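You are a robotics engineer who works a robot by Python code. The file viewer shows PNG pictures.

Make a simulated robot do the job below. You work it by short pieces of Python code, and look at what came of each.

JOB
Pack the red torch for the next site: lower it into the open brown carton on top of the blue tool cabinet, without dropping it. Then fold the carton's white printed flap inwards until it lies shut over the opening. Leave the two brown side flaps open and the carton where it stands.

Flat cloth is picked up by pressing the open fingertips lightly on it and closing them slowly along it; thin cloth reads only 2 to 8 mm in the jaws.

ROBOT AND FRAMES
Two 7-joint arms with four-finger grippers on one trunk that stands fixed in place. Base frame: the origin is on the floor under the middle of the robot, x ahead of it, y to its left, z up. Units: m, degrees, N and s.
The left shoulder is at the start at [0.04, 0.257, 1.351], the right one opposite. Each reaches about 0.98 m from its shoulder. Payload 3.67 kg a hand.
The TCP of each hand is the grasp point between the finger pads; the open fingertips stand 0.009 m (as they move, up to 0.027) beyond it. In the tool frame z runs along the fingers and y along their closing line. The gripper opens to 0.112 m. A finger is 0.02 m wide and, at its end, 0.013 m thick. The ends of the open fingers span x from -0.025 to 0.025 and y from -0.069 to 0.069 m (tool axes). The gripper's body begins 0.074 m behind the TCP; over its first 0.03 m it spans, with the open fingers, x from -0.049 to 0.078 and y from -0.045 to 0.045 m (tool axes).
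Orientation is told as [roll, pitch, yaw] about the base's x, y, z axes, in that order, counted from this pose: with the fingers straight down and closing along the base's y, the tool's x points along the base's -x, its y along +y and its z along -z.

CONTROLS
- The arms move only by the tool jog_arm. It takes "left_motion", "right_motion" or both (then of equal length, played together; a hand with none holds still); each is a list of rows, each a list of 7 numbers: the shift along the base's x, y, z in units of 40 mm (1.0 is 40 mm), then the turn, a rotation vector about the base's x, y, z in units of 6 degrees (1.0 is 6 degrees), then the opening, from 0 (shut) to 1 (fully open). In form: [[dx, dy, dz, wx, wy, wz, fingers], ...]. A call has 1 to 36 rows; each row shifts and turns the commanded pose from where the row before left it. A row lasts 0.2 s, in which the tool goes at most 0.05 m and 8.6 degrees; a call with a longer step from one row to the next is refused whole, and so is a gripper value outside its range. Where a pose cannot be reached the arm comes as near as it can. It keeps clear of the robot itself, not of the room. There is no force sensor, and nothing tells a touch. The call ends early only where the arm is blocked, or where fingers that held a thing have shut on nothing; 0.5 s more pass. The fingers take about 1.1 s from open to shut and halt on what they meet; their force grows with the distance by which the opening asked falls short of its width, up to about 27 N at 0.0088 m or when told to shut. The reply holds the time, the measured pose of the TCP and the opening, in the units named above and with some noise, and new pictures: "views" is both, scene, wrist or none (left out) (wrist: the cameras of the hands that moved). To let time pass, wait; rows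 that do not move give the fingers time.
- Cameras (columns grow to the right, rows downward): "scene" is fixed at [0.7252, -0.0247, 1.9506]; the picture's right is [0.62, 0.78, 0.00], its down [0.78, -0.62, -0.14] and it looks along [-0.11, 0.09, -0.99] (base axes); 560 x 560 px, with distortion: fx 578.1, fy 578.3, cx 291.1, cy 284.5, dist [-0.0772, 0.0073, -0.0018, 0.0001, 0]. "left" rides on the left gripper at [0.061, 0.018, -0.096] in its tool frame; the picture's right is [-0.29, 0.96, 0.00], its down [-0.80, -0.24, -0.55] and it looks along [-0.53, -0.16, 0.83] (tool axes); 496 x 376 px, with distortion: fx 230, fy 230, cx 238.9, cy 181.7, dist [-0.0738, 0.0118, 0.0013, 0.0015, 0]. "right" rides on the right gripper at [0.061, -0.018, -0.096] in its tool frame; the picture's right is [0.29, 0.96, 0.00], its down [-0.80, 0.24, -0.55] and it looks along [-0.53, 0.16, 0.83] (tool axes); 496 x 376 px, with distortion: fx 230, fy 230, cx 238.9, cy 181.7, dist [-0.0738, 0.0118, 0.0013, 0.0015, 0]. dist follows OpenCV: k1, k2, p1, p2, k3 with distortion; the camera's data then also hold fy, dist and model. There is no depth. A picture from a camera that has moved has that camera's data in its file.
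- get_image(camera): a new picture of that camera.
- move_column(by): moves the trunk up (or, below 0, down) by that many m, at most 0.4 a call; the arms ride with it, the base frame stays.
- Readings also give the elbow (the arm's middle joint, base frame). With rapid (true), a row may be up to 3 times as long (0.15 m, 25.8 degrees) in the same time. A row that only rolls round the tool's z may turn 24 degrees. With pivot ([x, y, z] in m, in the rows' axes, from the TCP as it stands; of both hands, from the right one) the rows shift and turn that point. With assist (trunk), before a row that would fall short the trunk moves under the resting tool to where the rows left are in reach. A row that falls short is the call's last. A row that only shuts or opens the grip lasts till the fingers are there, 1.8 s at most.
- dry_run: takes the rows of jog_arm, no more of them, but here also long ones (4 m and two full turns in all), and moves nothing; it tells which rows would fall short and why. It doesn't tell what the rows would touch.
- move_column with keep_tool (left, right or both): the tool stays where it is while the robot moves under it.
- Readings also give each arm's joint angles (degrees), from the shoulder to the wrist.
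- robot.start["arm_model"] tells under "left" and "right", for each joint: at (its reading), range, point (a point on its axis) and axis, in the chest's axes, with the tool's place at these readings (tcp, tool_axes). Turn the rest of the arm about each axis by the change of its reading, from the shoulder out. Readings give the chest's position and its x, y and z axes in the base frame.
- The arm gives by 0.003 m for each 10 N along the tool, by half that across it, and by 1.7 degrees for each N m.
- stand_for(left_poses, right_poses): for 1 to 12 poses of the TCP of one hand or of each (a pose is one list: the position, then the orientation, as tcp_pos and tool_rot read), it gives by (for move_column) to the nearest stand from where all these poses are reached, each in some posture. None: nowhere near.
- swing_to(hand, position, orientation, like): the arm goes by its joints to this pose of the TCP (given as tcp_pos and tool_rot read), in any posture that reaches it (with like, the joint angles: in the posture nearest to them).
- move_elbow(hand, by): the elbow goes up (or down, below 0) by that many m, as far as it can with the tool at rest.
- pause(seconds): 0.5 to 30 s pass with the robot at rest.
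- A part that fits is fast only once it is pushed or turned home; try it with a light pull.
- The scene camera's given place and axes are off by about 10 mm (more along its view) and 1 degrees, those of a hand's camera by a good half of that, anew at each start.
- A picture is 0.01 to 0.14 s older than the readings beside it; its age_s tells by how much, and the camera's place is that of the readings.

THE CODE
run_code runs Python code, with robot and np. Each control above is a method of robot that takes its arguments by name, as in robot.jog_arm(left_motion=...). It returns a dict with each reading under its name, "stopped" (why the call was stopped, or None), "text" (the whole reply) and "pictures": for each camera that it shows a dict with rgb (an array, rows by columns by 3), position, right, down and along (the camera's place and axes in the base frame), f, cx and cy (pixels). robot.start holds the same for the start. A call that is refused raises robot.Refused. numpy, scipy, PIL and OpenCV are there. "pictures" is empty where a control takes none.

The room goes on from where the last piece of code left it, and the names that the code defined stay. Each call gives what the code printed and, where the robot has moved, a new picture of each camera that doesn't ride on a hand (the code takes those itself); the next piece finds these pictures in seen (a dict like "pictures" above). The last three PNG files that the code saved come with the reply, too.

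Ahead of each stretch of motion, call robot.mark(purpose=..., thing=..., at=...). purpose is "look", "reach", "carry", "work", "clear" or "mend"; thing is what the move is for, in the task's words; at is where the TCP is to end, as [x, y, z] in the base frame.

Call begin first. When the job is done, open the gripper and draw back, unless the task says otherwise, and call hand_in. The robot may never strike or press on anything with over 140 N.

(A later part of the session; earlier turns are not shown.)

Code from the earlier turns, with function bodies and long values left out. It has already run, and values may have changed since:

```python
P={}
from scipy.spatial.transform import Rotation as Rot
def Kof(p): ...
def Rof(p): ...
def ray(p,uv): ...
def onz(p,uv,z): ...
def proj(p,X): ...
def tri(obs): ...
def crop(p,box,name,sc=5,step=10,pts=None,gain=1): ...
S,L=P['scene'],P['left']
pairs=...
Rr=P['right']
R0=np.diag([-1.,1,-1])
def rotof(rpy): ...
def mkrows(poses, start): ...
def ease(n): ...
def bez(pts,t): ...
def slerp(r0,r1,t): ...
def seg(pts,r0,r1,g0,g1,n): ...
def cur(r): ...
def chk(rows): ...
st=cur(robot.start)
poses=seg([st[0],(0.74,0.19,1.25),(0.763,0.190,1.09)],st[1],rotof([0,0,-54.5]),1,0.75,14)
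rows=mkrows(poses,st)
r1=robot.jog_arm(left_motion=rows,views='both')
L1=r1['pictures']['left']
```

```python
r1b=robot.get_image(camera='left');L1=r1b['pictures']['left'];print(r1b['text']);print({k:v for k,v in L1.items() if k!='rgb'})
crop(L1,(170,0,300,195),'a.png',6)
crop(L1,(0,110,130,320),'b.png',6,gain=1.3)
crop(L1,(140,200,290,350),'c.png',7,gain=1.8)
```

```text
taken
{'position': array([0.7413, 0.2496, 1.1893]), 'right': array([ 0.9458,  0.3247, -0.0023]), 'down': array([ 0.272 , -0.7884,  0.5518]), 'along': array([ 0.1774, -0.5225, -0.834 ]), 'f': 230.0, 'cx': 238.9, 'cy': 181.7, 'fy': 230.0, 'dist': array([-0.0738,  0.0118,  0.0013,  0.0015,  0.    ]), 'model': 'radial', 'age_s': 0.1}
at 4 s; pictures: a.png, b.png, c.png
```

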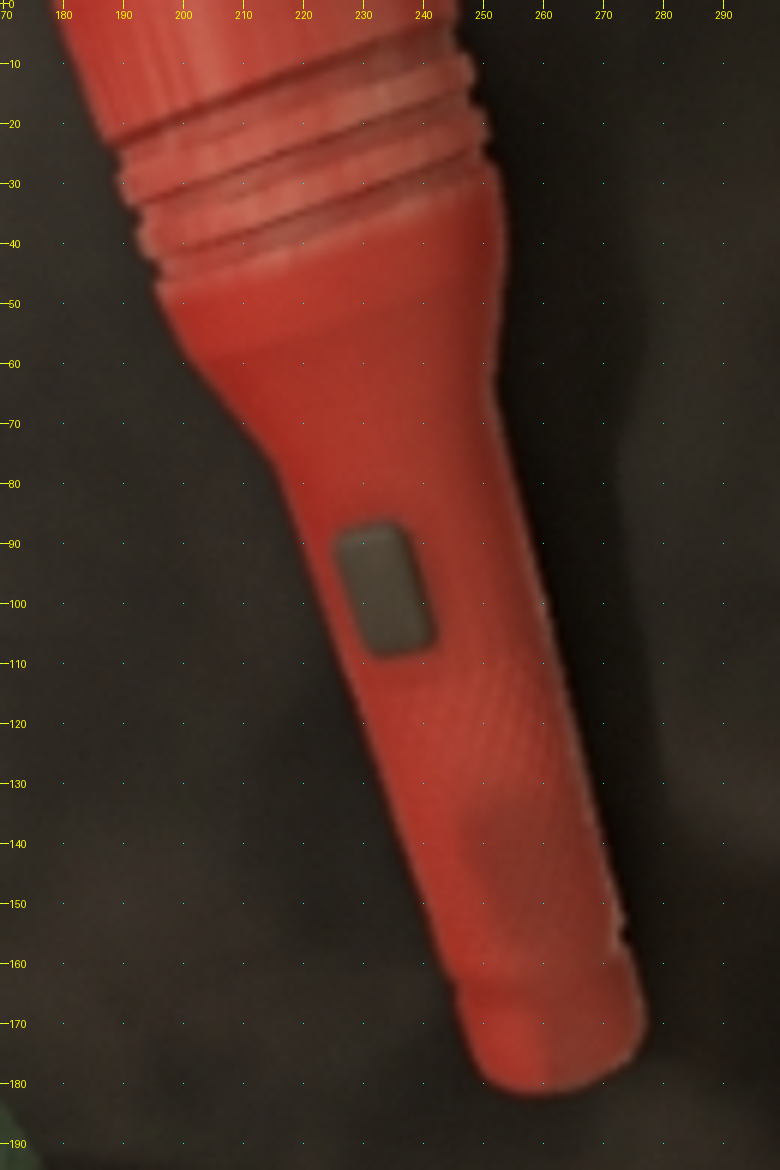

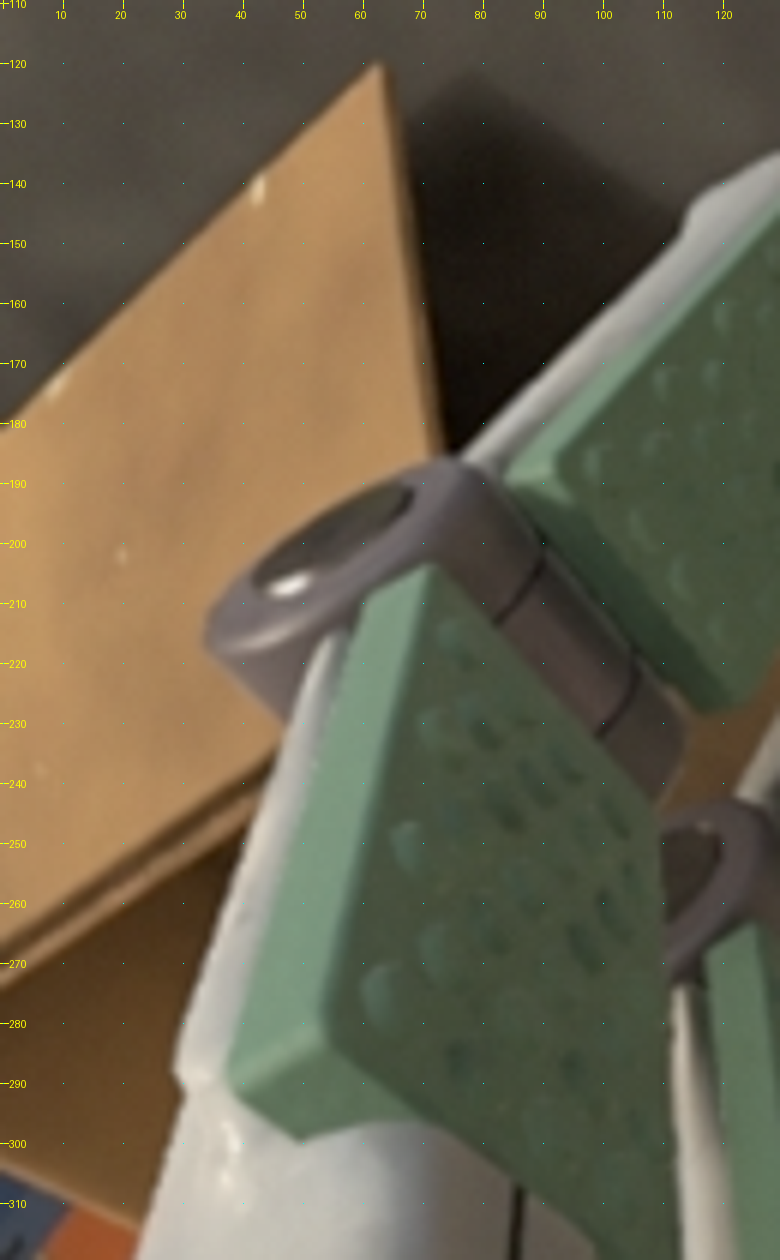

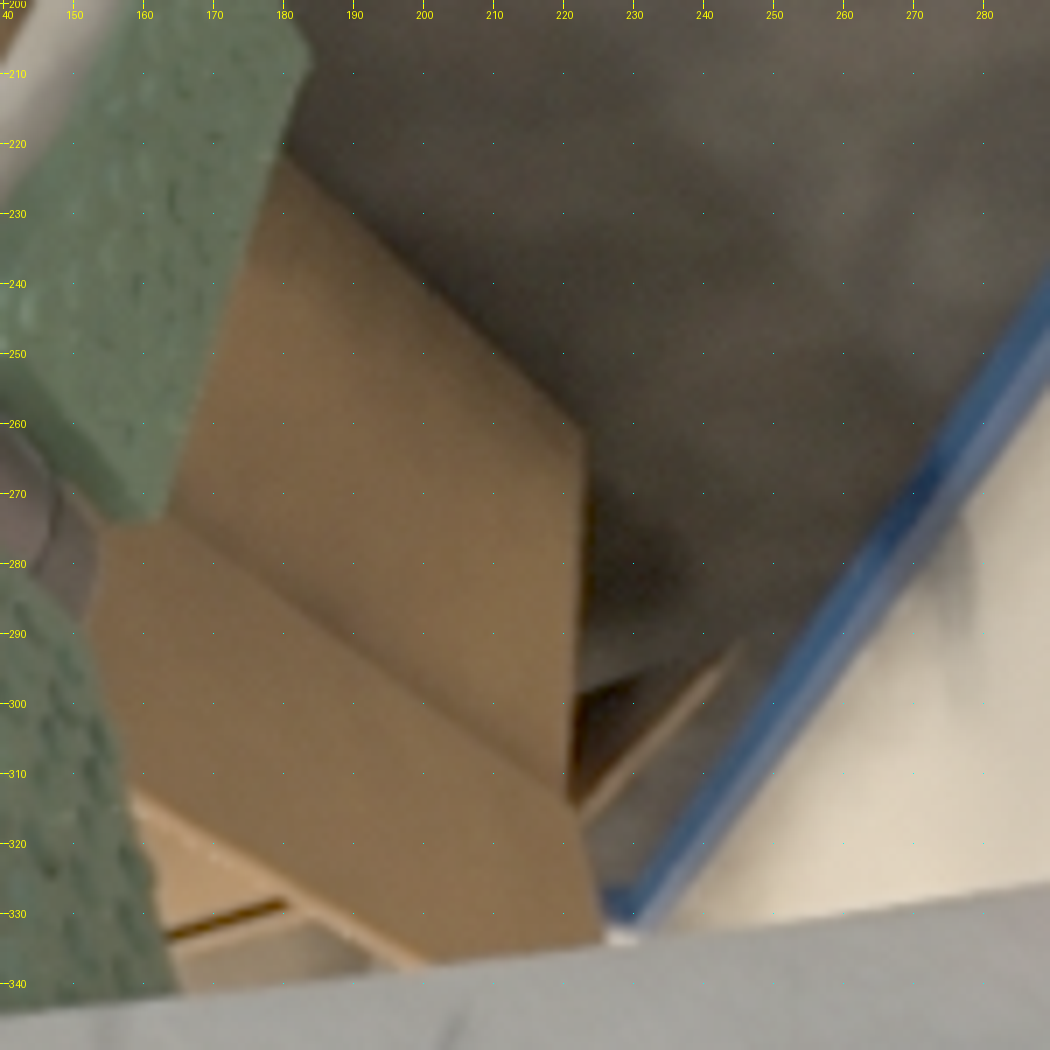

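```python
from scipy.optimize import least_squares
views={'S':(S,'scene'),'L0':(L,'left'),'L1':(L1,'left'),'R0':(Rr,'right')}
obs={k:{'S':a,'L0':b} for k,(a,b) in pairs.items()}
obs['switch']={'S':(402,295),'L0':(285.7,196.5),'L1':(233.6,97.7)}
obs['flapN out L']['L1']=(62.5,119.8);obs['spot4']['L1']=(42.5,141);obs['spot5']['L1']=(8.7,173.8)
obs['spot6']={'S':(256.2,268.6),'L0':(184.3,147.7),'L1':(20,202)}
obs['spot7']={'S':(233.2,276.8),'L0':(162,153.7),'L1':(6.3,237.7)}
obs['cabFR']={'S':(237,540),'L1':(231,333.5)}
obs['flapF out L']={'S':(307.3,461.7),'L1':(246,290.7)}
obs['W hinge far']['L1']=(221,314)
obs['spot2']['R0']=(329.5,310.5);obs['spot1']['R0']=(361,227)
obs['head']={'S':(415,253.5),'L0':(311.3,172)}
obs['tail']={'S':(389,347.3),'L0':(260.5,215.7)}
def corr(p,d):
    q=dict(p);Rm=Rof(p);q['position']=p['position']+Rm@d[:3]
    Rn=Rm@Rot.from_rotvec(d[3:]).as_matrix();q['right'],q['down'],q['along']=Rn.T;return q
Rt=rotof(r1['left_tool_rot']).as_matrix()@R0
LT=dict(L1);LT['position']=np.array([0.061,0.018,-0.096])
for k in('right','down','along'):LT[k]=Rt.T@L1[k]
print(Rt.T@(L1['position']-r1['left_tcp_pos']))
fing=[(0.0853,[(319,76),(323.5,118.5),(326,137),(329,171)],[(141,133.5),(159,166),(167,181.5),(184,208)]),(0.1118,[(362.5,71),(364,119),(364,139),(364,176)],[(108.5,150.5),(130,184),(141,199),(159,225.5)])]
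level=[['flapN hinge R','flapN hinge L'],['W hinge near','W hinge far'],['W top near','W top far'],['flapN out R','flapN out L'],['cabFR','cab far left']]
def BA(usef=True):
    keys=list(obs);cams=['scene','left','right']
    X0=np.concatenate([np.zeros(18),[0.025,0.005,0.017,0.009,0]]+[tri([(views[v][0],uv) for v,uv in obs[k].items()])[0] for k in keys])
    def f(x):
        D={c:x[6*i:6*i+6] for i,c in enumerate(cams)};V={v:corr(p,D[c]) for v,(p,c) in views.items()}
        X=dict(zip(keys,x[23:].reshape(-1,3)));res=[]
        for k in keys:
            for v,uv in obs[k].items(): res+=list((proj(V[v],X[k])[0]-uv)/(2 if v=='R0' else .6))
        for a,b in level:res.append((X[a][2]-X[b][2])/.001)
        res+=list(D['scene']/[.007,.007,.012,.012,.012,.012])+list(D['left']/[.004,.004,.006,.007,.007,.007])+list(D['right']/[.004,.004,.006,.007,.007,.007])
        a,b,z1,z0,go=x[18:23];res+=[(a-.025)/.001,(b-.005)/.001,(z1-.017)/.01,(z0-.009)/.001,go/.001]
        if usef:
            T=corr(LT,D['left'])
            for (g,pl,mi),z in zip(fing,(z1,z0)):
                for sg,uvs in((1,pl),(-1,mi)):
                    res+=list(((proj(T,[[xx,sg*(g/2+go),z] for xx in(a,b,-b,-a)])-uvs)/1.5).ravel())
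        return np.array(res)
    o=least_squares(f,X0,loss='soft_l1',x_scale=.01)
    x=o.x;print('cost',o.cost,len(o.fun));print(x[:18].reshape(3,6).round(4),x[18:23].round(4))
    D={c:x[6*i:6*i+6] for i,c in enumerate(cams)}
    return D,dict(zip(keys,x[23:].reshape(-1,3)))
D0,X0_=BA(False);D,X=BA(True)
for k in X:print(k,X0_[k].round(4),X[k].round(4))
```

```text
[ 0.06019853  0.01710136 -0.09652508]
cost 7.755517000269794 142
[[ 0.0029  0.0011  0.0046  0.0066  0.009  -0.0049]
 [-0.0018  0.0023  0.0004 -0.0031  0.008   0.007 ]
 [ 0.0004  0.0001  0.0013  0.      0.0001  0.    ]] [0.025 0.005 0.017 0.009 0.   ]
cost 16.04099391270696 174
[[ 0.0049  0.0052  0.0219  0.0055  0.0062  0.0052]
 [-0.0006  0.0042  0.0133  0.0015 -0.0012  0.0128]
 [-0.0009 -0.0002  0.0065  0.0003 -0.001   0.0001]] [0.0253 0.0051 0.0204 0.0087 0.0013]
flapN out R [ 0.4527 -0.0566  0.9773] [ 0.4563 -0.0571  0.9716]
flapN out L [0.6003 0.1275 0.9773] [0.6042 0.1236 0.9715]
flapN hinge R [ 0.5039 -0.0995  1.0469] [ 0.5069 -0.0996  1.0411]
flapN hinge L [0.6534 0.0852 1.0468] [0.6562 0.0816 1.0408]
spot1 [ 0.4647 -0.0525  0.9844] [ 0.4683 -0.0529  0.9794]
spot2 [ 0.5007 -0.0745  1.03  ] [ 0.504  -0.0747  1.025 ]
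spot3 [0.6296 0.0716 1.0402] [0.6327 0.0684 1.0338]
spot4 [0.5793 0.0985 0.9799] [0.5831 0.0952 0.9739]
spot5 [0.5327 0.0413 0.9793] [0.5365 0.0391 0.9732]
W top near [0.6711 0.0986 1.0943] [0.674  0.0948 1.0871]
W top far [ 0.8255 -0.0259  1.0943] [ 0.8253 -0.0295  1.087 ]
W hinge near [0.6585 0.0841 1.0468] [0.6615 0.0805 1.0387]
W hinge far [ 0.8147 -0.0408  1.0466] [ 0.8143 -0.0443  1.0382]
qr [0.714  0.0502 1.0711] [0.7158 0.0466 1.0642]
blue [ 0.7819 -0.0045  1.0709] [ 0.7824 -0.0081  1.0638]
ring [0.7436 0.0259 1.072 ] [0.7449 0.0223 1.0651]
switch [0.7524 0.2029 0.9993] [0.7548 0.1965 0.9933]
cab far left [0.8923 0.4292 0.9761] [0.8958 0.4195 0.9669]
spot6 [0.5705 0.0392 1.0132] [0.574  0.0367 1.0066]
spot7 [5.621e-01 1.000e-03 1.032e+00] [ 5.654e-01 -9.000e-04  1.025e+00]
cabFR [ 0.8969 -0.256   0.9761] [ 0.8939 -0.259   0.9667]
flapF out L [ 0.8693 -0.0888  0.9773] [ 0.8677 -0.093   0.9686]
head [0.7121 0.2677 0.9895] [0.7158 0.2612 0.9826]
tail [0.8069 0.1331 0.9837] [0.8083 0.1273 0.9769]
at 4 s; pictures: none, as the robot has not moved
```

```python
for DD,XX in((D0,X0_),(D,X)):
    l1=corr(L1,DD['left']);s_=corr(S,DD['scene']);rr=corr(Rr,DD['right'])
    for z in(.95,.955,.96,.965,.97):print(z,onz(l1,(222.5,260.5),z).round(4),onz(rr,(273.5,236.5),z).round(4))
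    zt=(XX['head'][2]+XX['tail'][2])/2
    for a,b in(((216,80),(252.5,70)),((229.5,120),(263,110)),((244,160),(273,152))):
        A,B=onz(l1,a,zt),onz(l1,b,zt);print('axis',((A+B)/2).round(4),np.linalg.norm(A-B).round(4))
    A,B=onz(s_,(389.3,310),zt),onz(s_,(407,314.6),zt);print('scene',(A+B)/2,np.linalg.norm(A-B))
    A,B=onz(s_,(400.3,255),zt),onz(s_,(426.7,262),zt);print('scene head',(A+B)/2,np.linalg.norm(A-B))
    d=XX['tail']-XX['head'];print(np.degrees(np.arctan2(d[1],d[0])),np.linalg.norm(d))
    for k,uv in {'NR':(157.8,288),'NL':(311,290.3),'FL':(310,420.5),'FR':(153,418)}.items(): print(k,onz(s_,uv,XX['W hinge near'][2]).round(4))
```

```text
0.95 [ 0.8185 -0.0594  0.95  ] [ 0.5247 -0.093   0.95  ]
0.955 [ 0.8169 -0.053   0.955 ] [ 0.5198 -0.0956  0.955 ]
0.96 [ 0.8153 -0.0467  0.96  ] [ 0.515  -0.0982  0.96  ]
0.965 [ 0.8136 -0.0403  0.965 ] [ 0.5102 -0.1008  0.965 ]
0.97 [ 0.812  -0.0339  0.97  ] [ 0.5054 -0.1034  0.97  ]
axis [0.7477 0.2178 0.9866] 0.0311
axis [0.7685 0.1892 0.9866] 0.0313
axis [0.7941 0.1543 0.9866] 0.0297
scene [0.77138669 0.18229108 0.98660545] 0.030629655391038724
scene head [0.7171091  0.26140153 0.98660545] 0.04639991774681367
-54.81587247026286 0.16478255752168414
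NR [ 0.5054 -0.1039  1.0468]
NL [0.6569 0.0835 1.0468]
FL [ 0.8132 -0.0425  1.0468]
FR [ 0.6623 -0.2296  1.0468]
0.95 [ 0.8148 -0.0533  0.95  ] [ 0.5232 -0.0961  0.95  ]
0.955 [ 0.8132 -0.0469  0.955 ] [ 0.5184 -0.0987  0.955 ]
0.96 [ 0.8117 -0.0406  0.96  ] [ 0.5135 -0.1013  0.96  ]
0.965 [ 0.8102 -0.0343  0.965 ] [ 0.5087 -0.1038  0.965 ]
0.97 [ 0.8086 -0.0279  0.97  ] [ 0.5039 -0.1064  0.97  ]
axis [0.7502 0.2109 0.9797] 0.0306
axis [0.7704 0.1826 0.9797] 0.0308
axis [0.7952 0.1481 0.9797] 0.0293
scene [0.77360792 0.1761738  0.97972337] 0.030240594414531242
scene head [0.72074472 0.25477922 0.97972337] 0.04579981098711991
-55.38226868183144 0.16282088728580785
NR [ 0.5077 -0.104   1.0387]
NL [0.6596 0.08   1.0387]
FL [ 0.813  -0.0461  1.0387]
FR [ 0.6619 -0.2299  1.0387]
at 4 s; pictures: none, as the robot has not moved
```

```python
st=cur(r1);G=np.array([0.7655,0.1905,0.993])
rows=mkrows(seg([st[0],G],st[1],rotof([0,0,-54.5]),0.75,0.62,6),st);chk(rows)
robot.mark(purpose="reach",thing="red torch",at=G.tolist())
r2=robot.jog_arm(left_motion=rows,views='wrist');print(r2['text'])
L2=robot.get_image(camera='left')['pictures']['left']
crop(L2,(0,0,496,376),'a.png',3,step=20,gain=1.4)
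```

```text
6 max step 0.020321106169868805 0.028808052220124968
time_s: 5.9
left_tcp_pos: [0.7662, 0.1886, 0.9919]
left_tool_rot: [0.0, -0.1, -54.4]
left_finger_gap: 0.0708
left_joint angles: [78.3, 13.6, -86.6, 35.5, 82.8, -80.8, -32.3]
left_elbow: [0.3785, 0.3085, 1.2839]
right_tcp_pos: [0.4378, -0.1549, 1.0066]
right_tool_rot: [0.0, 0.1, -0.1]
right_finger_gap: 0.1121
right_joint angles: [22.9, 32.9, -36.1, 122.1, 44.4, -115.2, 51.5]
right_elbow: [0.185, -0.4317, 1.0798]
left joints allow a turn about the tool's z of: [130.0, -200.0]
trunk travel left (down, up): [-0.471, 0.042]
chest position: [0.0072, -0.0002, 1.3502]
chest axes: [[1.0, 0.0, -0.005], [0.0, 1.0, 0.0002], [0.005, -0.0002, 1.0]]
at 6 s; pictures: scene, a.png
```

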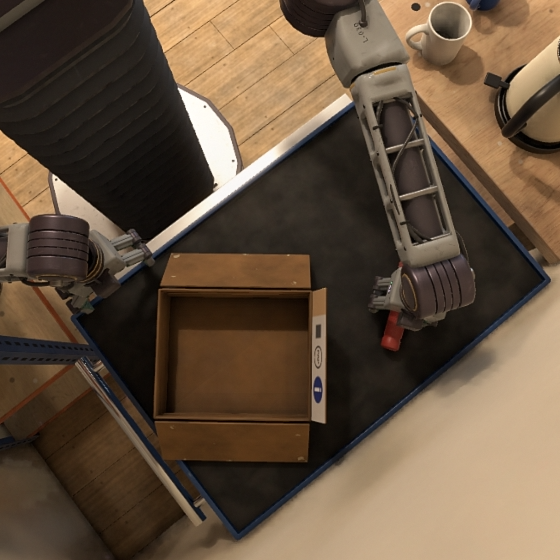

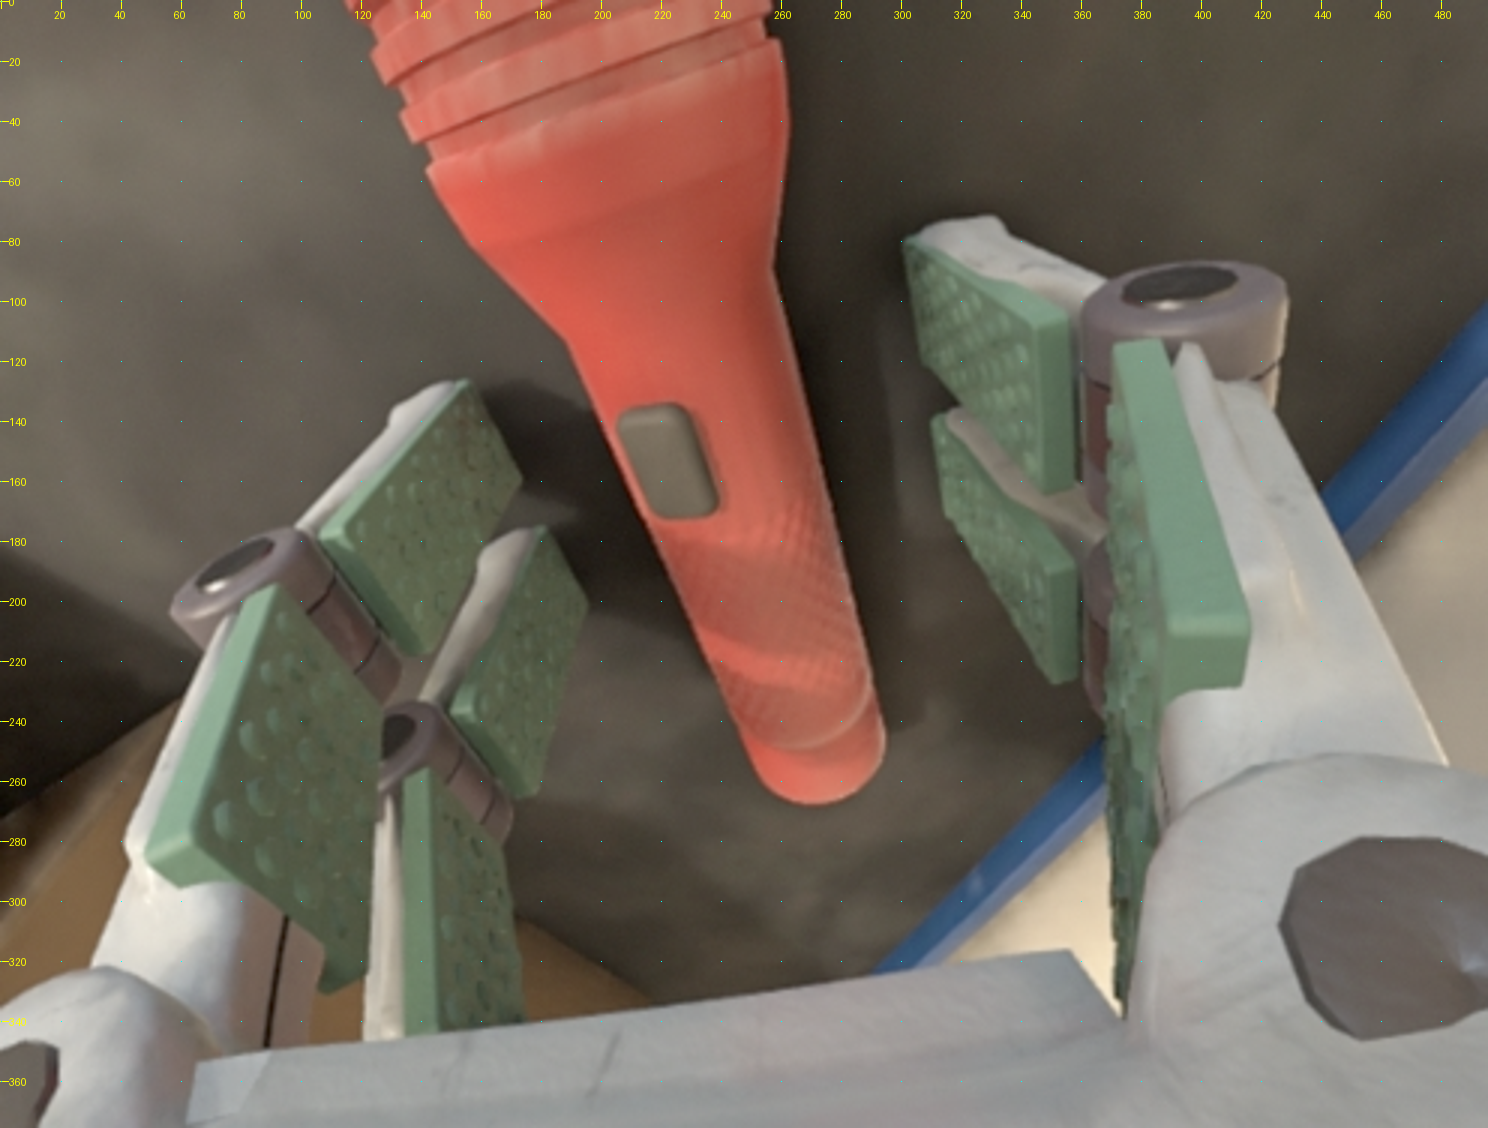

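```python
views['L2']=(L2,'left');obs['switch']['L2']=(222.3,154.5)
obs['ringL']={'L1':(195.3,47),'L2':(141.5,56)};obs['ringR']={'L1':(252,27),'L2':(259.5,13)}
D0,X0_=BA(False);D,X=BA(True)
for k in ('switch','ringL','ringR','head','tail','W hinge near','W hinge far','W top near','W top far'):print(k,X0_[k].round(4),X[k].round(4))
```

```text
cost 9.267173238191273 152
[[ 0.002   0.0004  0.0054  0.0055  0.0115 -0.0053]
 [-0.0013  0.0012  0.0004 -0.0087  0.0093  0.0079]
 [ 0.0006  0.0011  0.0011 -0.0006  0.0001  0.0002]] [ 0.025  0.005  0.017  0.009 -0.   ]
cost 19.01399062413423 184
[[ 0.0029  0.004   0.0229  0.0042  0.0101  0.005 ]
 [-0.001   0.0035  0.0127 -0.0043  0.0024  0.0149]
 [-0.0006  0.0011  0.0056 -0.0005 -0.0009  0.0003]] [0.0254 0.0051 0.0205 0.0088 0.0016]
switch [0.7531 0.2034 1.0028] [0.7552 0.1971 0.9972]
ringL [0.7146 0.229  0.9962] [0.7169 0.2214 0.9864]
ringR [0.7503 0.2546 0.9935] [0.7536 0.2474 0.9764]
head [0.7132 0.2681 0.9914] [0.717  0.2616 0.9857]
tail [0.8078 0.1338 0.9863] [0.809  0.128  0.9806]
W hinge near [0.6596 0.0849 1.0481] [0.6625 0.0814 1.041 ]
W hinge far [ 0.8154 -0.0398  1.048 ] [ 0.8145 -0.0431  1.0405]
W top near [0.6719 0.0993 1.0958] [0.6748 0.0955 1.0896]
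W top far [ 0.8262 -0.025   1.096 ] [ 0.8256 -0.0285  1.0896]
at 6 s; pictures: none, as the robot has not moved
```

```python
r3=robot.jog_arm(left_motion=[[0,0,0,0,0,0,0.0]],views='wrist');print(r3['text'])
L3=robot.get_image(camera='left')['pictures']['left']
crop(L3,(0,0,496,376),'a.png',2,step=20,gain=1.3)
```

```text
time_s: 7.2
left_tcp_pos: [0.7664, 0.1889, 0.9918]
left_tool_rot: [-0.1, 0.0, -54.6]
left_finger_gap: 0.0295
left_joint angles: [78.3, 13.5, -86.5, 35.2, 82.8, -80.9, -32.6]
left_elbow: [0.3822, 0.3069, 1.2818]
right_tcp_pos: [0.438, -0.155, 1.0064]
right_tool_rot: [0.0, 0.1, -0.1]
right_finger_gap: 0.1121
right_joint angles: [22.9, 32.9, -36.1, 122.1, 44.4, -115.2, 51.5]
right_elbow: [0.182, -0.4319, 1.0822]
left joints allow a turn about the tool's z of: [130.0, -200.0]
trunk travel left (down, up): [-0.471, 0.042]
chest position: [0.0075, -0.0004, 1.3502]
chest axes: [[1.0, 0.0, -0.0051], [0.0, 1.0, 0.0003], [0.0051, -0.0003, 1.0]]
at 7 s; pictures: scene, a.png
```

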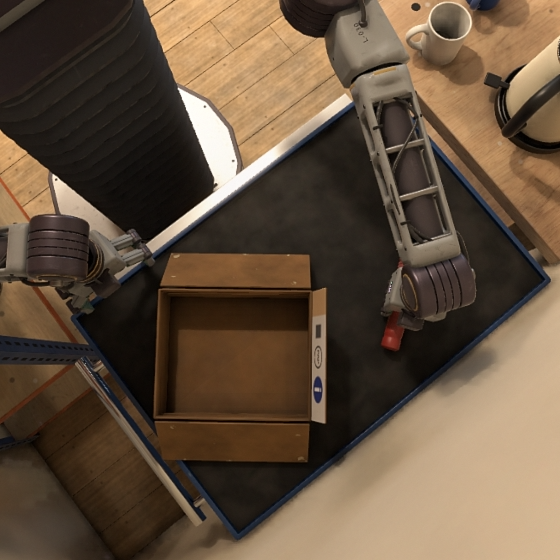

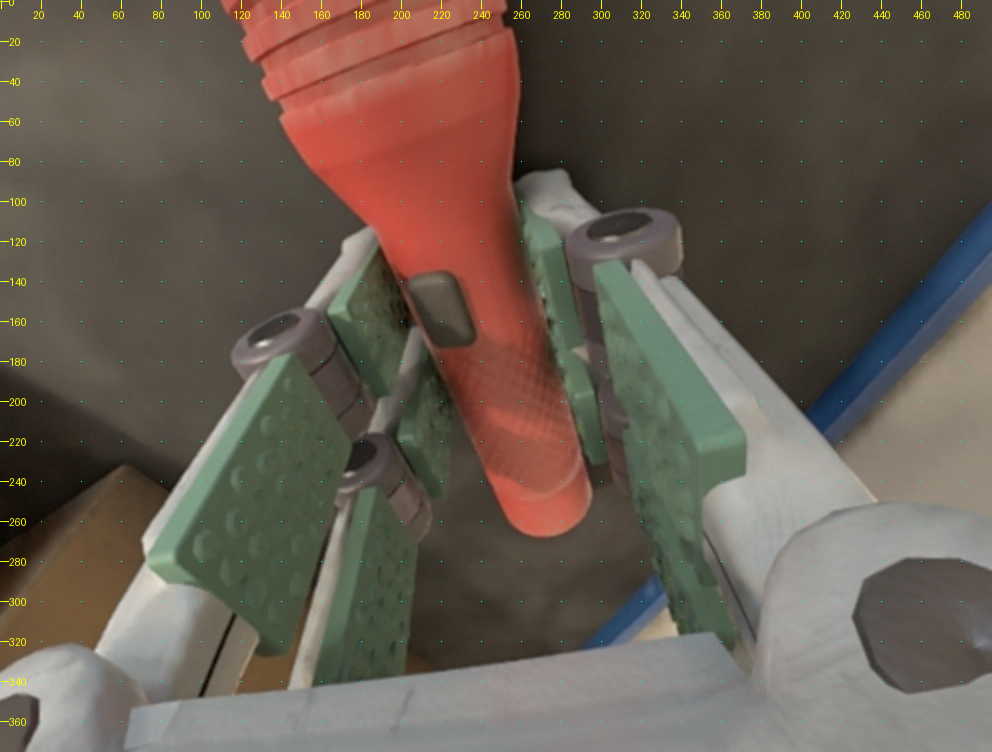

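```python
ang=np.radians(50.8);U=np.array([np.cos(ang),np.sin(ang),0]);Vv=np.array([np.sin(ang),-np.cos(ang),0]);Z=np.array([0,0,1.])
C=np.array([0.661,-0.0735,0])
yawP=-105;hd=-rotof([0,0,yawP]).apply([1,0,0])
T=C-0.008*U-0.007*hd;print(T)
st=cur(r3);p0=st[0]
def resample(fn,n):
    ts=np.linspace(0,1,400);Pp=np.array([fn(t) for t in ts]);s=np.r_[0,np.cumsum(np.linalg.norm(np.diff(Pp,axis=0),axis=1))]
    return [np.interp(e*s[-1],s,ts) for e in ease(n)]
pts=[p0,p0+0.17*Z,p0+0.24*Z,T+1.26*Z,T+1.105*Z]
poses=[]
for t in resample(lambda t:bez(pts,t),20):
    p=bez(pts,t);fr=np.linalg.norm((p-p0)[:2])/np.linalg.norm((T-p0)[:2])
    poses.append((p,slerp(st[1],rotof([0,0,yawP]),fr),0))
for p,r,g in poses:
    h=-r.apply([1,0,0]);print(p.round(3),'u head/tail',round((p+.09*h-C)@U,3),round((p-.076*h-C)@U,3),'bottom',round(p[2]-.033,3))
rows=mkrows(poses,st);chk(rows);print(robot.dry_run(left_motion=rows)['text'])
```

```text
[ 0.65413203 -0.08646104  0.        ]
[0.766 0.189 1.006] u head/tail 0.294 0.25 bottom 0.973
[0.766 0.189 1.024] u head/tail 0.294 0.25 bottom 0.991
[0.766 0.188 1.045] u head/tail 0.293 0.249 bottom 1.012
[0.766 0.187 1.069] u head/tail 0.292 0.247 bottom 1.036
[0.764 0.184 1.094] u head/tail 0.29 0.243 bottom 1.061
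[0.762 0.177 1.121] u head/tail 0.285 0.235 bottom 1.088
[0.757 0.165 1.148] u head/tail 0.276 0.22 bottom 1.115
[0.749 0.147 1.171] u head/tail 0.262 0.197 bottom 1.138
[0.74  0.124 1.189] u head/tail 0.244 0.168 bottom 1.156
[0.729 0.097 1.201] u head/tail 0.223 0.134 bottom 1.168
[0.717 0.068 1.207] u head/tail 0.2 0.099 bottom 1.174
[0.705 0.039 1.209] u head/tail 0.176 0.064 bottom 1.176
[0.694 0.011 1.206] u head/tail 0.153 0.03 bottom 1.173
[ 0.683 -0.015  1.199] u head/tail 0.131 -0.001 bottom 1.166
[ 0.674 -0.039  1.188] u head/tail 0.11 -0.029 bottom 1.155
[ 0.666 -0.058  1.173] u head/tail 0.093 -0.052 bottom 1.14
[ 0.66  -0.073  1.155] u head/tail 0.08 -0.068 bottom 1.122
[ 0.656 -0.082  1.137] u head/tail 0.072 -0.078 bottom 1.104
[ 0.655 -0.086  1.119] u head/tail 0.069 -0.083 bottom 1.086
[ 0.654 -0.086  1.105] u head/tail 0.068 -0.084 bottom 1.072
20 max step 0.031550559415740725 5.276808117960606
every row is in reach
at 7 s; pictures: scene
```

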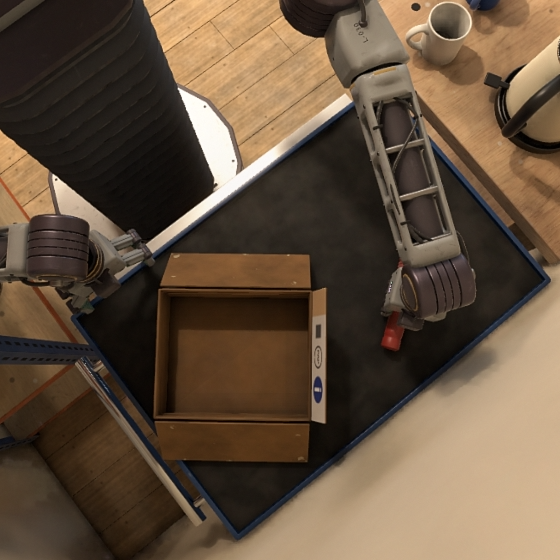

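```python
pts=[p0,p0+0.13*Z,p0+0.20*Z,T+1.23*Z,T+1.10*Z]
poses=[]
for t in resample(lambda t:bez(pts,t),18):
    p=bez(pts,t);fr=np.linalg.norm((p-p0)[:2])/np.linalg.norm((T-p0)[:2])
    poses.append((p,slerp(st[1],rotof([0,0,yawP]),fr),0))
cl=[p[2]-.033 for p,r,g in poses if (p-.09*r.apply([1,0,0])-C)@U+.02>0.12 and (p+.076*r.apply([1,0,0])-C)@U-.02<0.15]
print(min(cl));assert min(cl)>1.125
rows=mkrows(poses,st);chk(rows)
robot.mark(purpose="carry",thing="red torch",at=[float(T[0]),float(T[1]),0.996])
r4=robot.jog_arm(left_motion=rows,views='wrist');print(r4['text'])
L4=robot.get_image(camera='left')['pictures']['left']
crop(L4,(0,0,496,376),'a.png',3,step=20,gain=1.3)
```

```text
1.126392149729613
18 max step 0.03190733473050276 5.312117961911681
time_s: 12.0
left_tcp_pos: [0.6532, -0.0872, 1.0983]
left_tool_rot: [0.0, -0.2, -104.9]
left_finger_gap: 0.0291
left_joint angles: [86.8, -0.1, -88.9, 54.8, 86.8, -88.7, -50.0]
left_elbow: [0.3921, 0.2247, 1.3333]
right_tcp_pos: [0.4386, -0.1572, 1.0072]
right_tool_rot: [0.0, 0.1, -0.1]
right_finger_gap: 0.1121
right_joint angles: [23.1, 32.8, -36.1, 122.1, 44.4, -115.4, 51.5]
right_elbow: [0.1854, -0.4314, 1.0796]
left joints allow a turn about the tool's z of: [120.0, -220.0]
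trunk travel left (down, up): [-0.471, 0.042]
chest position: [0.0078, -0.0016, 1.35]
chest axes: [[1.0, 0.0, -0.005], [0.0, 1.0, 0.0011], [0.005, -0.0011, 1.0]]
at 12 s; pictures: scene, a.png
```

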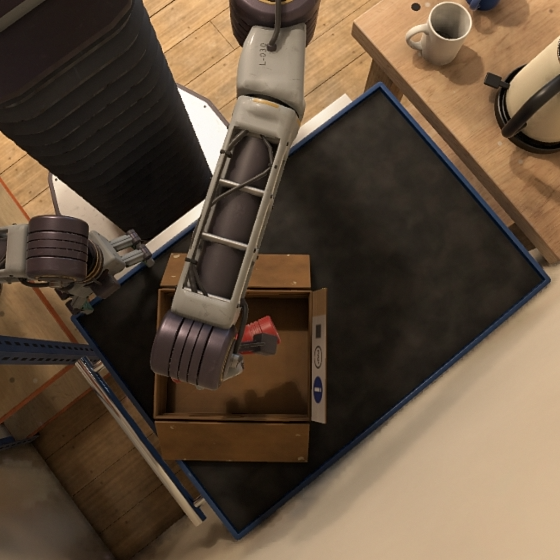

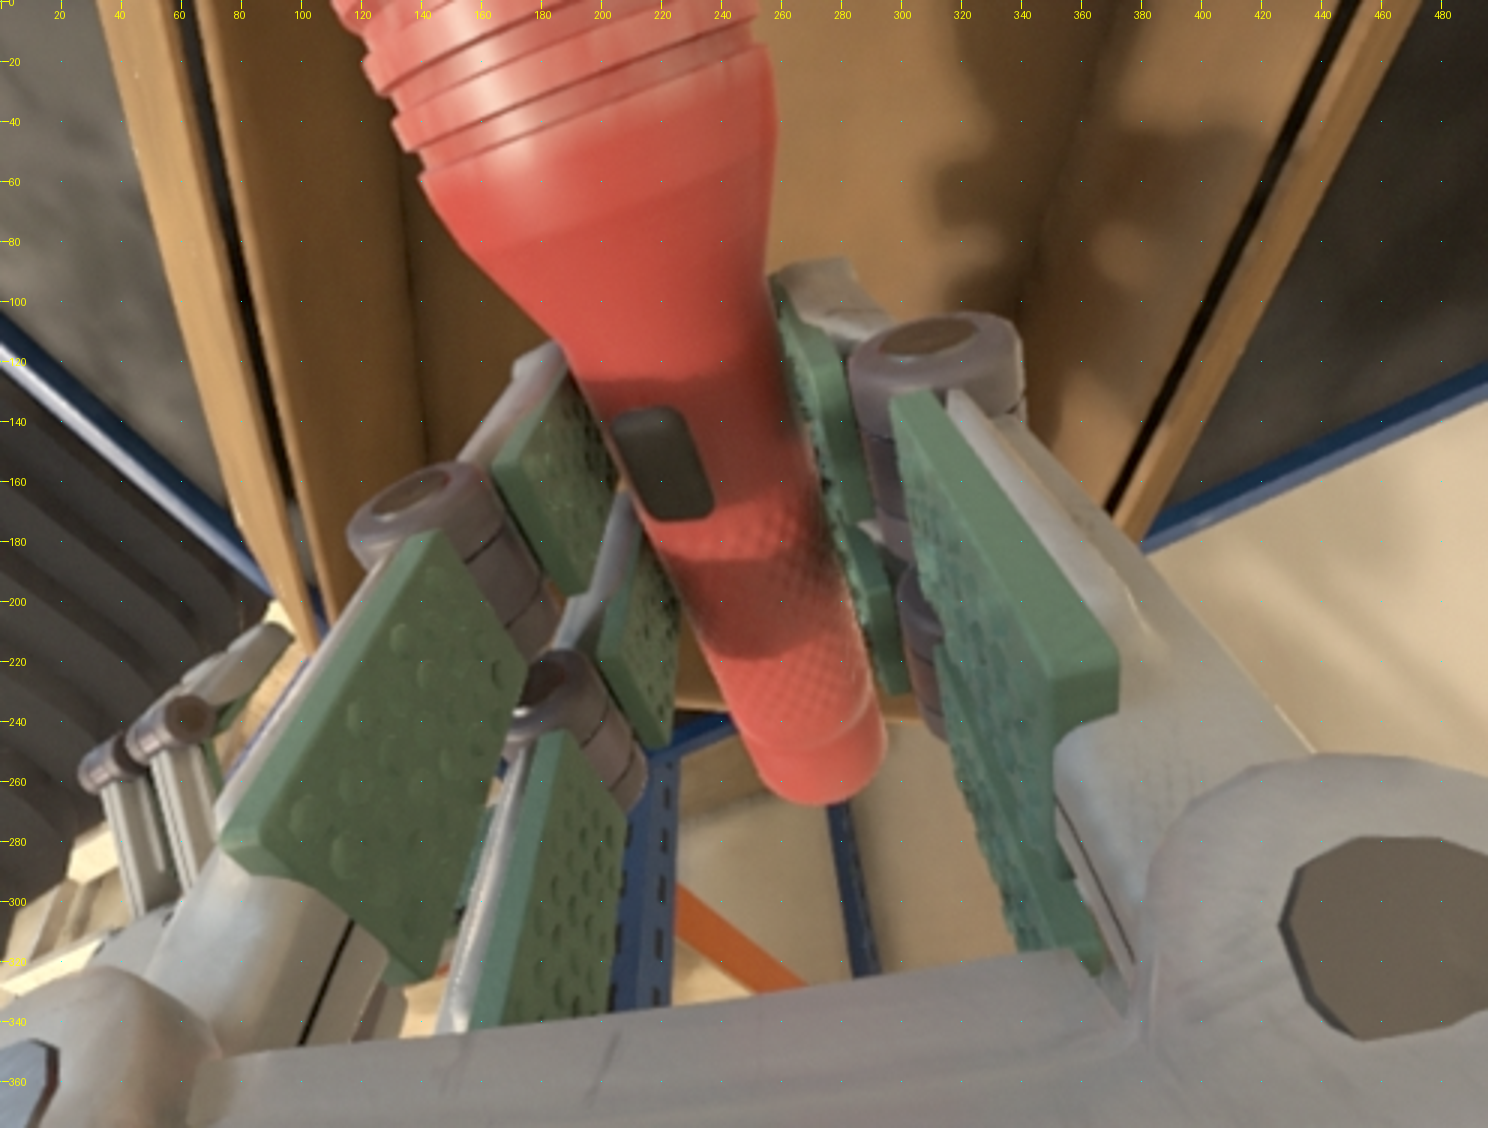

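```python
def uvz(p): return np.round([(p-C)@U,(p-C)@Vv,p[2]],4)
for DD,zr in((D0,1.048),(D,1.041)):
    l=corr(L4,DD['left'])
    for uv in[(68,0),(100,160),(442,0),(372,155),(235,236.5),(300,240.5)]:print('rim',uv,uvz(onz(l,uv,zr)))
    for z in(.96,.965,.97,.975):print(z,[uvz(onz(l,uv,z))[1] for uv in[(133,60),(140,140),(364,20),(340,100)]])
```

```text
rim (68, 0) [ 0.0525 -0.0976  1.048 ]
rim (100, 160) [-0.0451 -0.0973  1.048 ]
rim (442, 0) [0.0797 0.1001 1.048 ]
rim (372, 155) [-0.0156  0.102   1.048 ]
rim (235, 236.5) [-0.1132  0.0122  1.048 ]
rim (300, 240.5) [-0.1116  0.0743  1.048 ]
0.96 [np.float64(-0.0995), np.float64(-0.1), np.float64(0.1021), np.float64(0.1055)]
0.965 [np.float64(-0.0975), np.float64(-0.098), np.float64(0.0998), np.float64(0.1031)]
0.97 [np.float64(-0.0956), np.float64(-0.0961), np.float64(0.0975), np.float64(0.1007)]
0.975 [np.float64(-0.0936), np.float64(-0.0941), np.float64(0.0951), np.float64(0.0983)]
rim (68, 0) [ 0.0452 -0.0954  1.041 ]
rim (100, 160) [-0.0509 -0.0957  1.041 ]
rim (442, 0) [0.0702 0.1    1.041 ]
rim (372, 155) [-0.0237  0.1008  1.041 ]
rim (235, 236.5) [-0.1186  0.0115  1.041 ]
rim (300, 240.5) [-0.1174  0.0725  1.041 ]
0.96 [np.float64(-0.0954), np.float64(-0.0965), np.float64(0.0991), np.float64(0.1015)]
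0.965 [np.float64(-0.0934), np.float64(-0.0945), np.float64(0.0968), np.float64(0.0992)]
0.97 [np.float64(-0.0915), np.float64(-0.0925), np.float64(0.0944), np.float64(0.0968)]
0.975 [np.float64(-0.0895), np.float64(-0.0905), np.float64(0.0921), np.float64(0.0944)]
at 12 s; pictures: none, as the robot has not moved
```

```python
st=cur(r4);E=np.array([0.654,-0.0865,0.995])
es=[(lambda t:1-(1-t)**2*(1+1.2*t))(t) for t in np.arange(1,9)/8]
poses=[(st[0]+(E-st[0])*e,st[1],0) for e in es]
rows=mkrows(poses,st);chk(rows)
r5=robot.jog_arm(left_motion=rows,views='wrist');print(r5['text'])
L5=robot.get_image(camera='left')['pictures']['left']
crop(L5,(0,0,496,376),'a.png',3,step=20,gain=1.3)
```

```text
8 max step 0.017190675760937444 0.0
time_s: 14.0
left_tcp_pos: [0.6529, -0.0845, 0.9966]
left_tool_rot: [0.0, -0.2, -104.9]
left_finger_gap: 0.0291
left_joint angles: [78.5, -2.0, -91.1, 50.0, 81.6, -81.7, -52.1]
left_elbow: [0.3818, 0.2132, 1.2806]
right_tcp_pos: [0.4385, -0.1572, 1.0072]
right_tool_rot: [0.0, 0.1, -0.1]
right_finger_gap: 0.1121
right_joint angles: [23.1, 32.8, -36.1, 122.1, 44.4, -115.4, 51.5]
right_elbow: [0.1854, -0.4314, 1.0796]
left joints allow a turn about the tool's z of: [120.0, -220.0]
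trunk travel left (down, up): [-0.471, 0.042]
chest position: [0.0077, -0.0017, 1.35]
chest axes: [[1.0, 0.0, -0.005], [0.0, 1.0, 0.0012], [0.005, -0.0012, 1.0]]
at 14 s; pictures: scene, a.png
```

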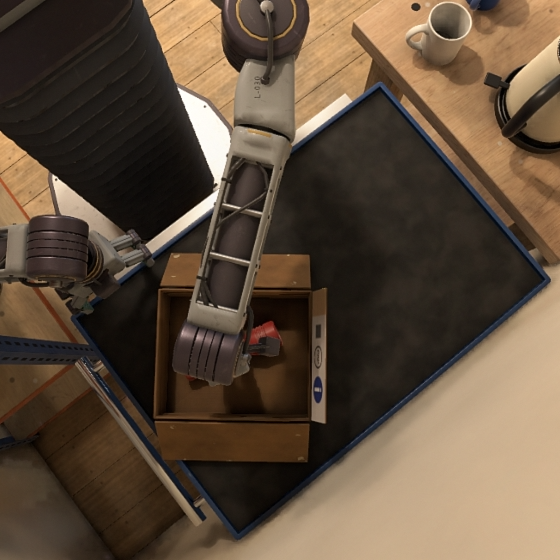

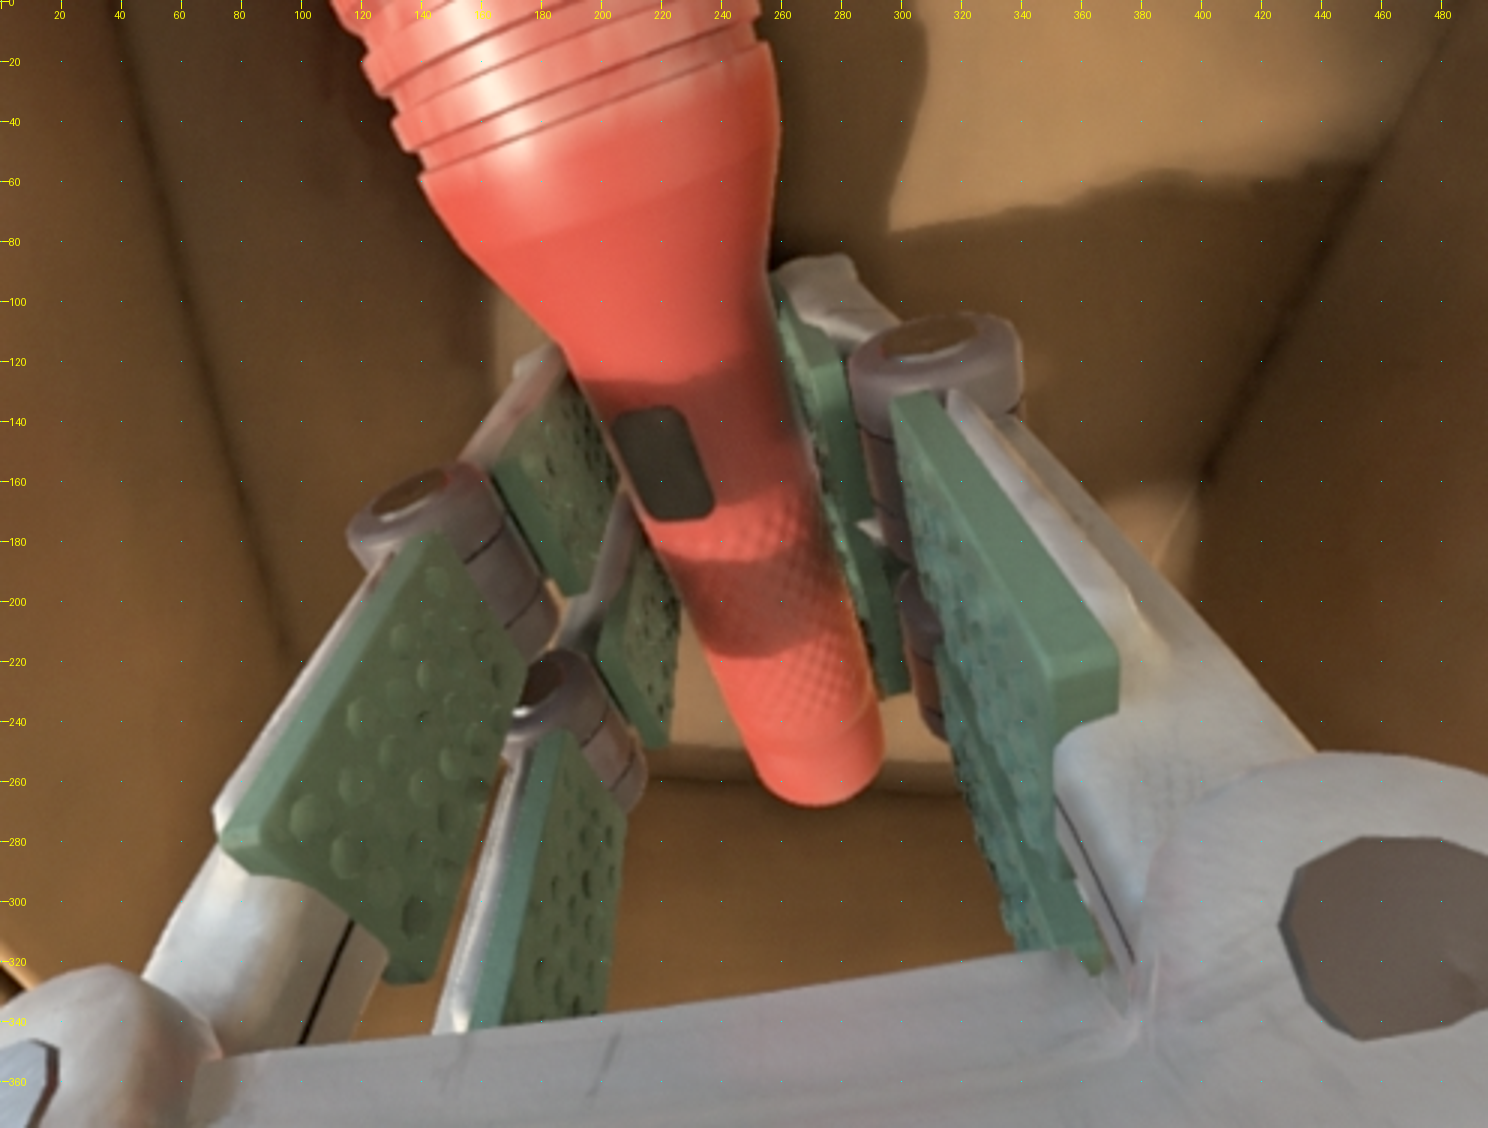

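```python
for DD in (D0,D):
    l=corr(L5,DD['left']);l4=corr(L4,DD['left'])
    for z in(.955,.96,.965,.97,.975):
        a=np.array([uvz(onz(l,uv,z))[1] for uv in[(44,30),(90,205),(476,20),(403,157)]]);b=np.array([uvz(onz(l4,uv,z))[1] for uv in[(133,60),(140,140),(364,20),(340,100)]])
        print(z,a,(a[2:].mean()-a[:2].mean()).round(4),(b[2:].mean()-b[:2].mean()).round(4),uvz(onz(l,(230,259.5),z)))
    l3=corr(L3,DD['left'])
    for z in(.955,.96,.965,.97):print('  corner',uvz(onz(l3,(63,232),z)),uvz(onz(corr(L1,DD['left']),(222.5,260.5),z)))
for k in X:
    if k[0]=='W':print(k,uvz(X0_[k]),uvz(X[k]))
```

```text
0.955 [-0.1088 -0.1096  0.1158  0.1171] 0.2256 0.2079 [-0.1328  0.0084  0.955 ]
0.96 [-0.1052 -0.1059  0.1112  0.1125] 0.2174 0.2036 [-0.1262  0.0077  0.96  ]
0.965 [-0.1015 -0.1023  0.1067  0.1079] 0.2092 0.1992 [-0.1196  0.0071  0.965 ]
0.97 [-0.0979 -0.0986  0.1021  0.1033] 0.201 0.195 [-0.1129  0.0065  0.97  ]
0.975 [-0.0943 -0.0949  0.0976  0.0988] 0.1928 0.1906 [-0.1063  0.0058  0.975 ]
  corner [ 0.1003 -0.0981  0.955 ] [0.114  0.1099 0.955 ]
  corner [ 0.1079 -0.0996  0.96  ] [0.118  0.1045 0.96  ]
  corner [ 0.1155 -0.1011  0.965 ] [0.1219 0.0991 0.965 ]
  corner [ 0.123  -0.1027  0.97  ] [0.1259 0.0938 0.97  ]
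0.955 [-0.1014 -0.1028  0.1089  0.1091] 0.2111 0.2006 [-0.1283  0.0067  0.955 ]
0.96 [-0.0977 -0.0991  0.1044  0.1046] 0.2029 0.1962 [-0.1217  0.0061  0.96  ]
0.965 [-0.0941 -0.0954  0.0998  0.1   ] 0.1946 0.192 [-0.1151  0.0056  0.965 ]
0.97 [-0.0904 -0.0917  0.0953  0.0955] 0.1864 0.1876 [-0.1085  0.005   0.97  ]
0.975 [-0.0868 -0.088   0.0908  0.091 ] 0.1783 0.1832 [-0.1019  0.0045  0.975 ]
  corner [ 0.1097 -0.0957  0.955 ] [0.1156 0.1037 0.955 ]
  corner [ 0.1173 -0.0971  0.96  ] [0.1196 0.0984 0.96  ]
  corner [ 0.1248 -0.0985  0.965 ] [0.1236 0.0931 0.965 ]
  corner [ 0.1324 -0.0999  0.97  ] [0.1275 0.0878 0.97  ]
W top near [ 0.1408 -0.1007  1.0958] [ 0.1397 -0.0962  1.0896]
W top far [0.142  0.0974 1.096 ] [0.1389 0.0991 1.0896]
W hinge near [ 0.1218 -0.1012  1.0481] [ 0.1209 -0.0967  1.041 ]
W hinge far [0.1237 0.0984 1.048 ] [0.1206 0.0997 1.0405]
at 14 s; pictures: none, as the robot has not moved
```

```python
st=cur(r5);p0=st[0]-0.001*Z
up=p0+0.025*U+0.11*Z
poses=[(p0,st[1],0),(p0,st[1],0.28),(p0,st[1],0.36),(p0,st[1],0.46),(p0,st[1],0.52)]
poses+=seg([p0,p0+0.075*Z,up],st[1],st[1],0.52,0.52,6)
rows=mkrows(poses,st);chk(rows)
robot.mark(purpose="clear",thing="red torch",at=up.tolist())
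r6=robot.jog_arm(left_motion=rows,views='wrist');print(r6['text'])
L6=robot.get_image(camera='left')['pictures']['left']
crop(L6,(0,0,496,376),'a.png',3,step=20,gain=1.3)
```

```text
11 max step 0.024406466453530007 2.426570649309934e-20
time_s: 16.8
left_tcp_pos: [0.6685, -0.0631, 1.1061]
left_tool_rot: [0.2, -0.3, -104.8]
left_finger_gap: 0.0584
left_joint angles: [87.5, 1.6, -88.6, 53.7, 87.0, -89.1, -52.6]
left_elbow: [0.3939, 0.235, 1.3383]
right_tcp_pos: [0.4386, -0.1572, 1.0072]
right_tool_rot: [0.0, 0.1, -0.1]
right_finger_gap: 0.1121
right_joint angles: [23.1, 32.8, -36.0, 122.1, 44.5, -115.4, 51.5]
right_elbow: [0.1854, -0.4314, 1.0796]
left joints allow a turn about the tool's z of: [110.0, -220.0]
trunk travel left (down, up): [-0.471, 0.042]
chest position: [0.0076, -0.0015, 1.3498]
chest axes: [[1.0, 0.0, -0.0049], [0.0, 1.0, 0.001], [0.0049, -0.001, 1.0]]
at 17 s; pictures: scene, a.png
```

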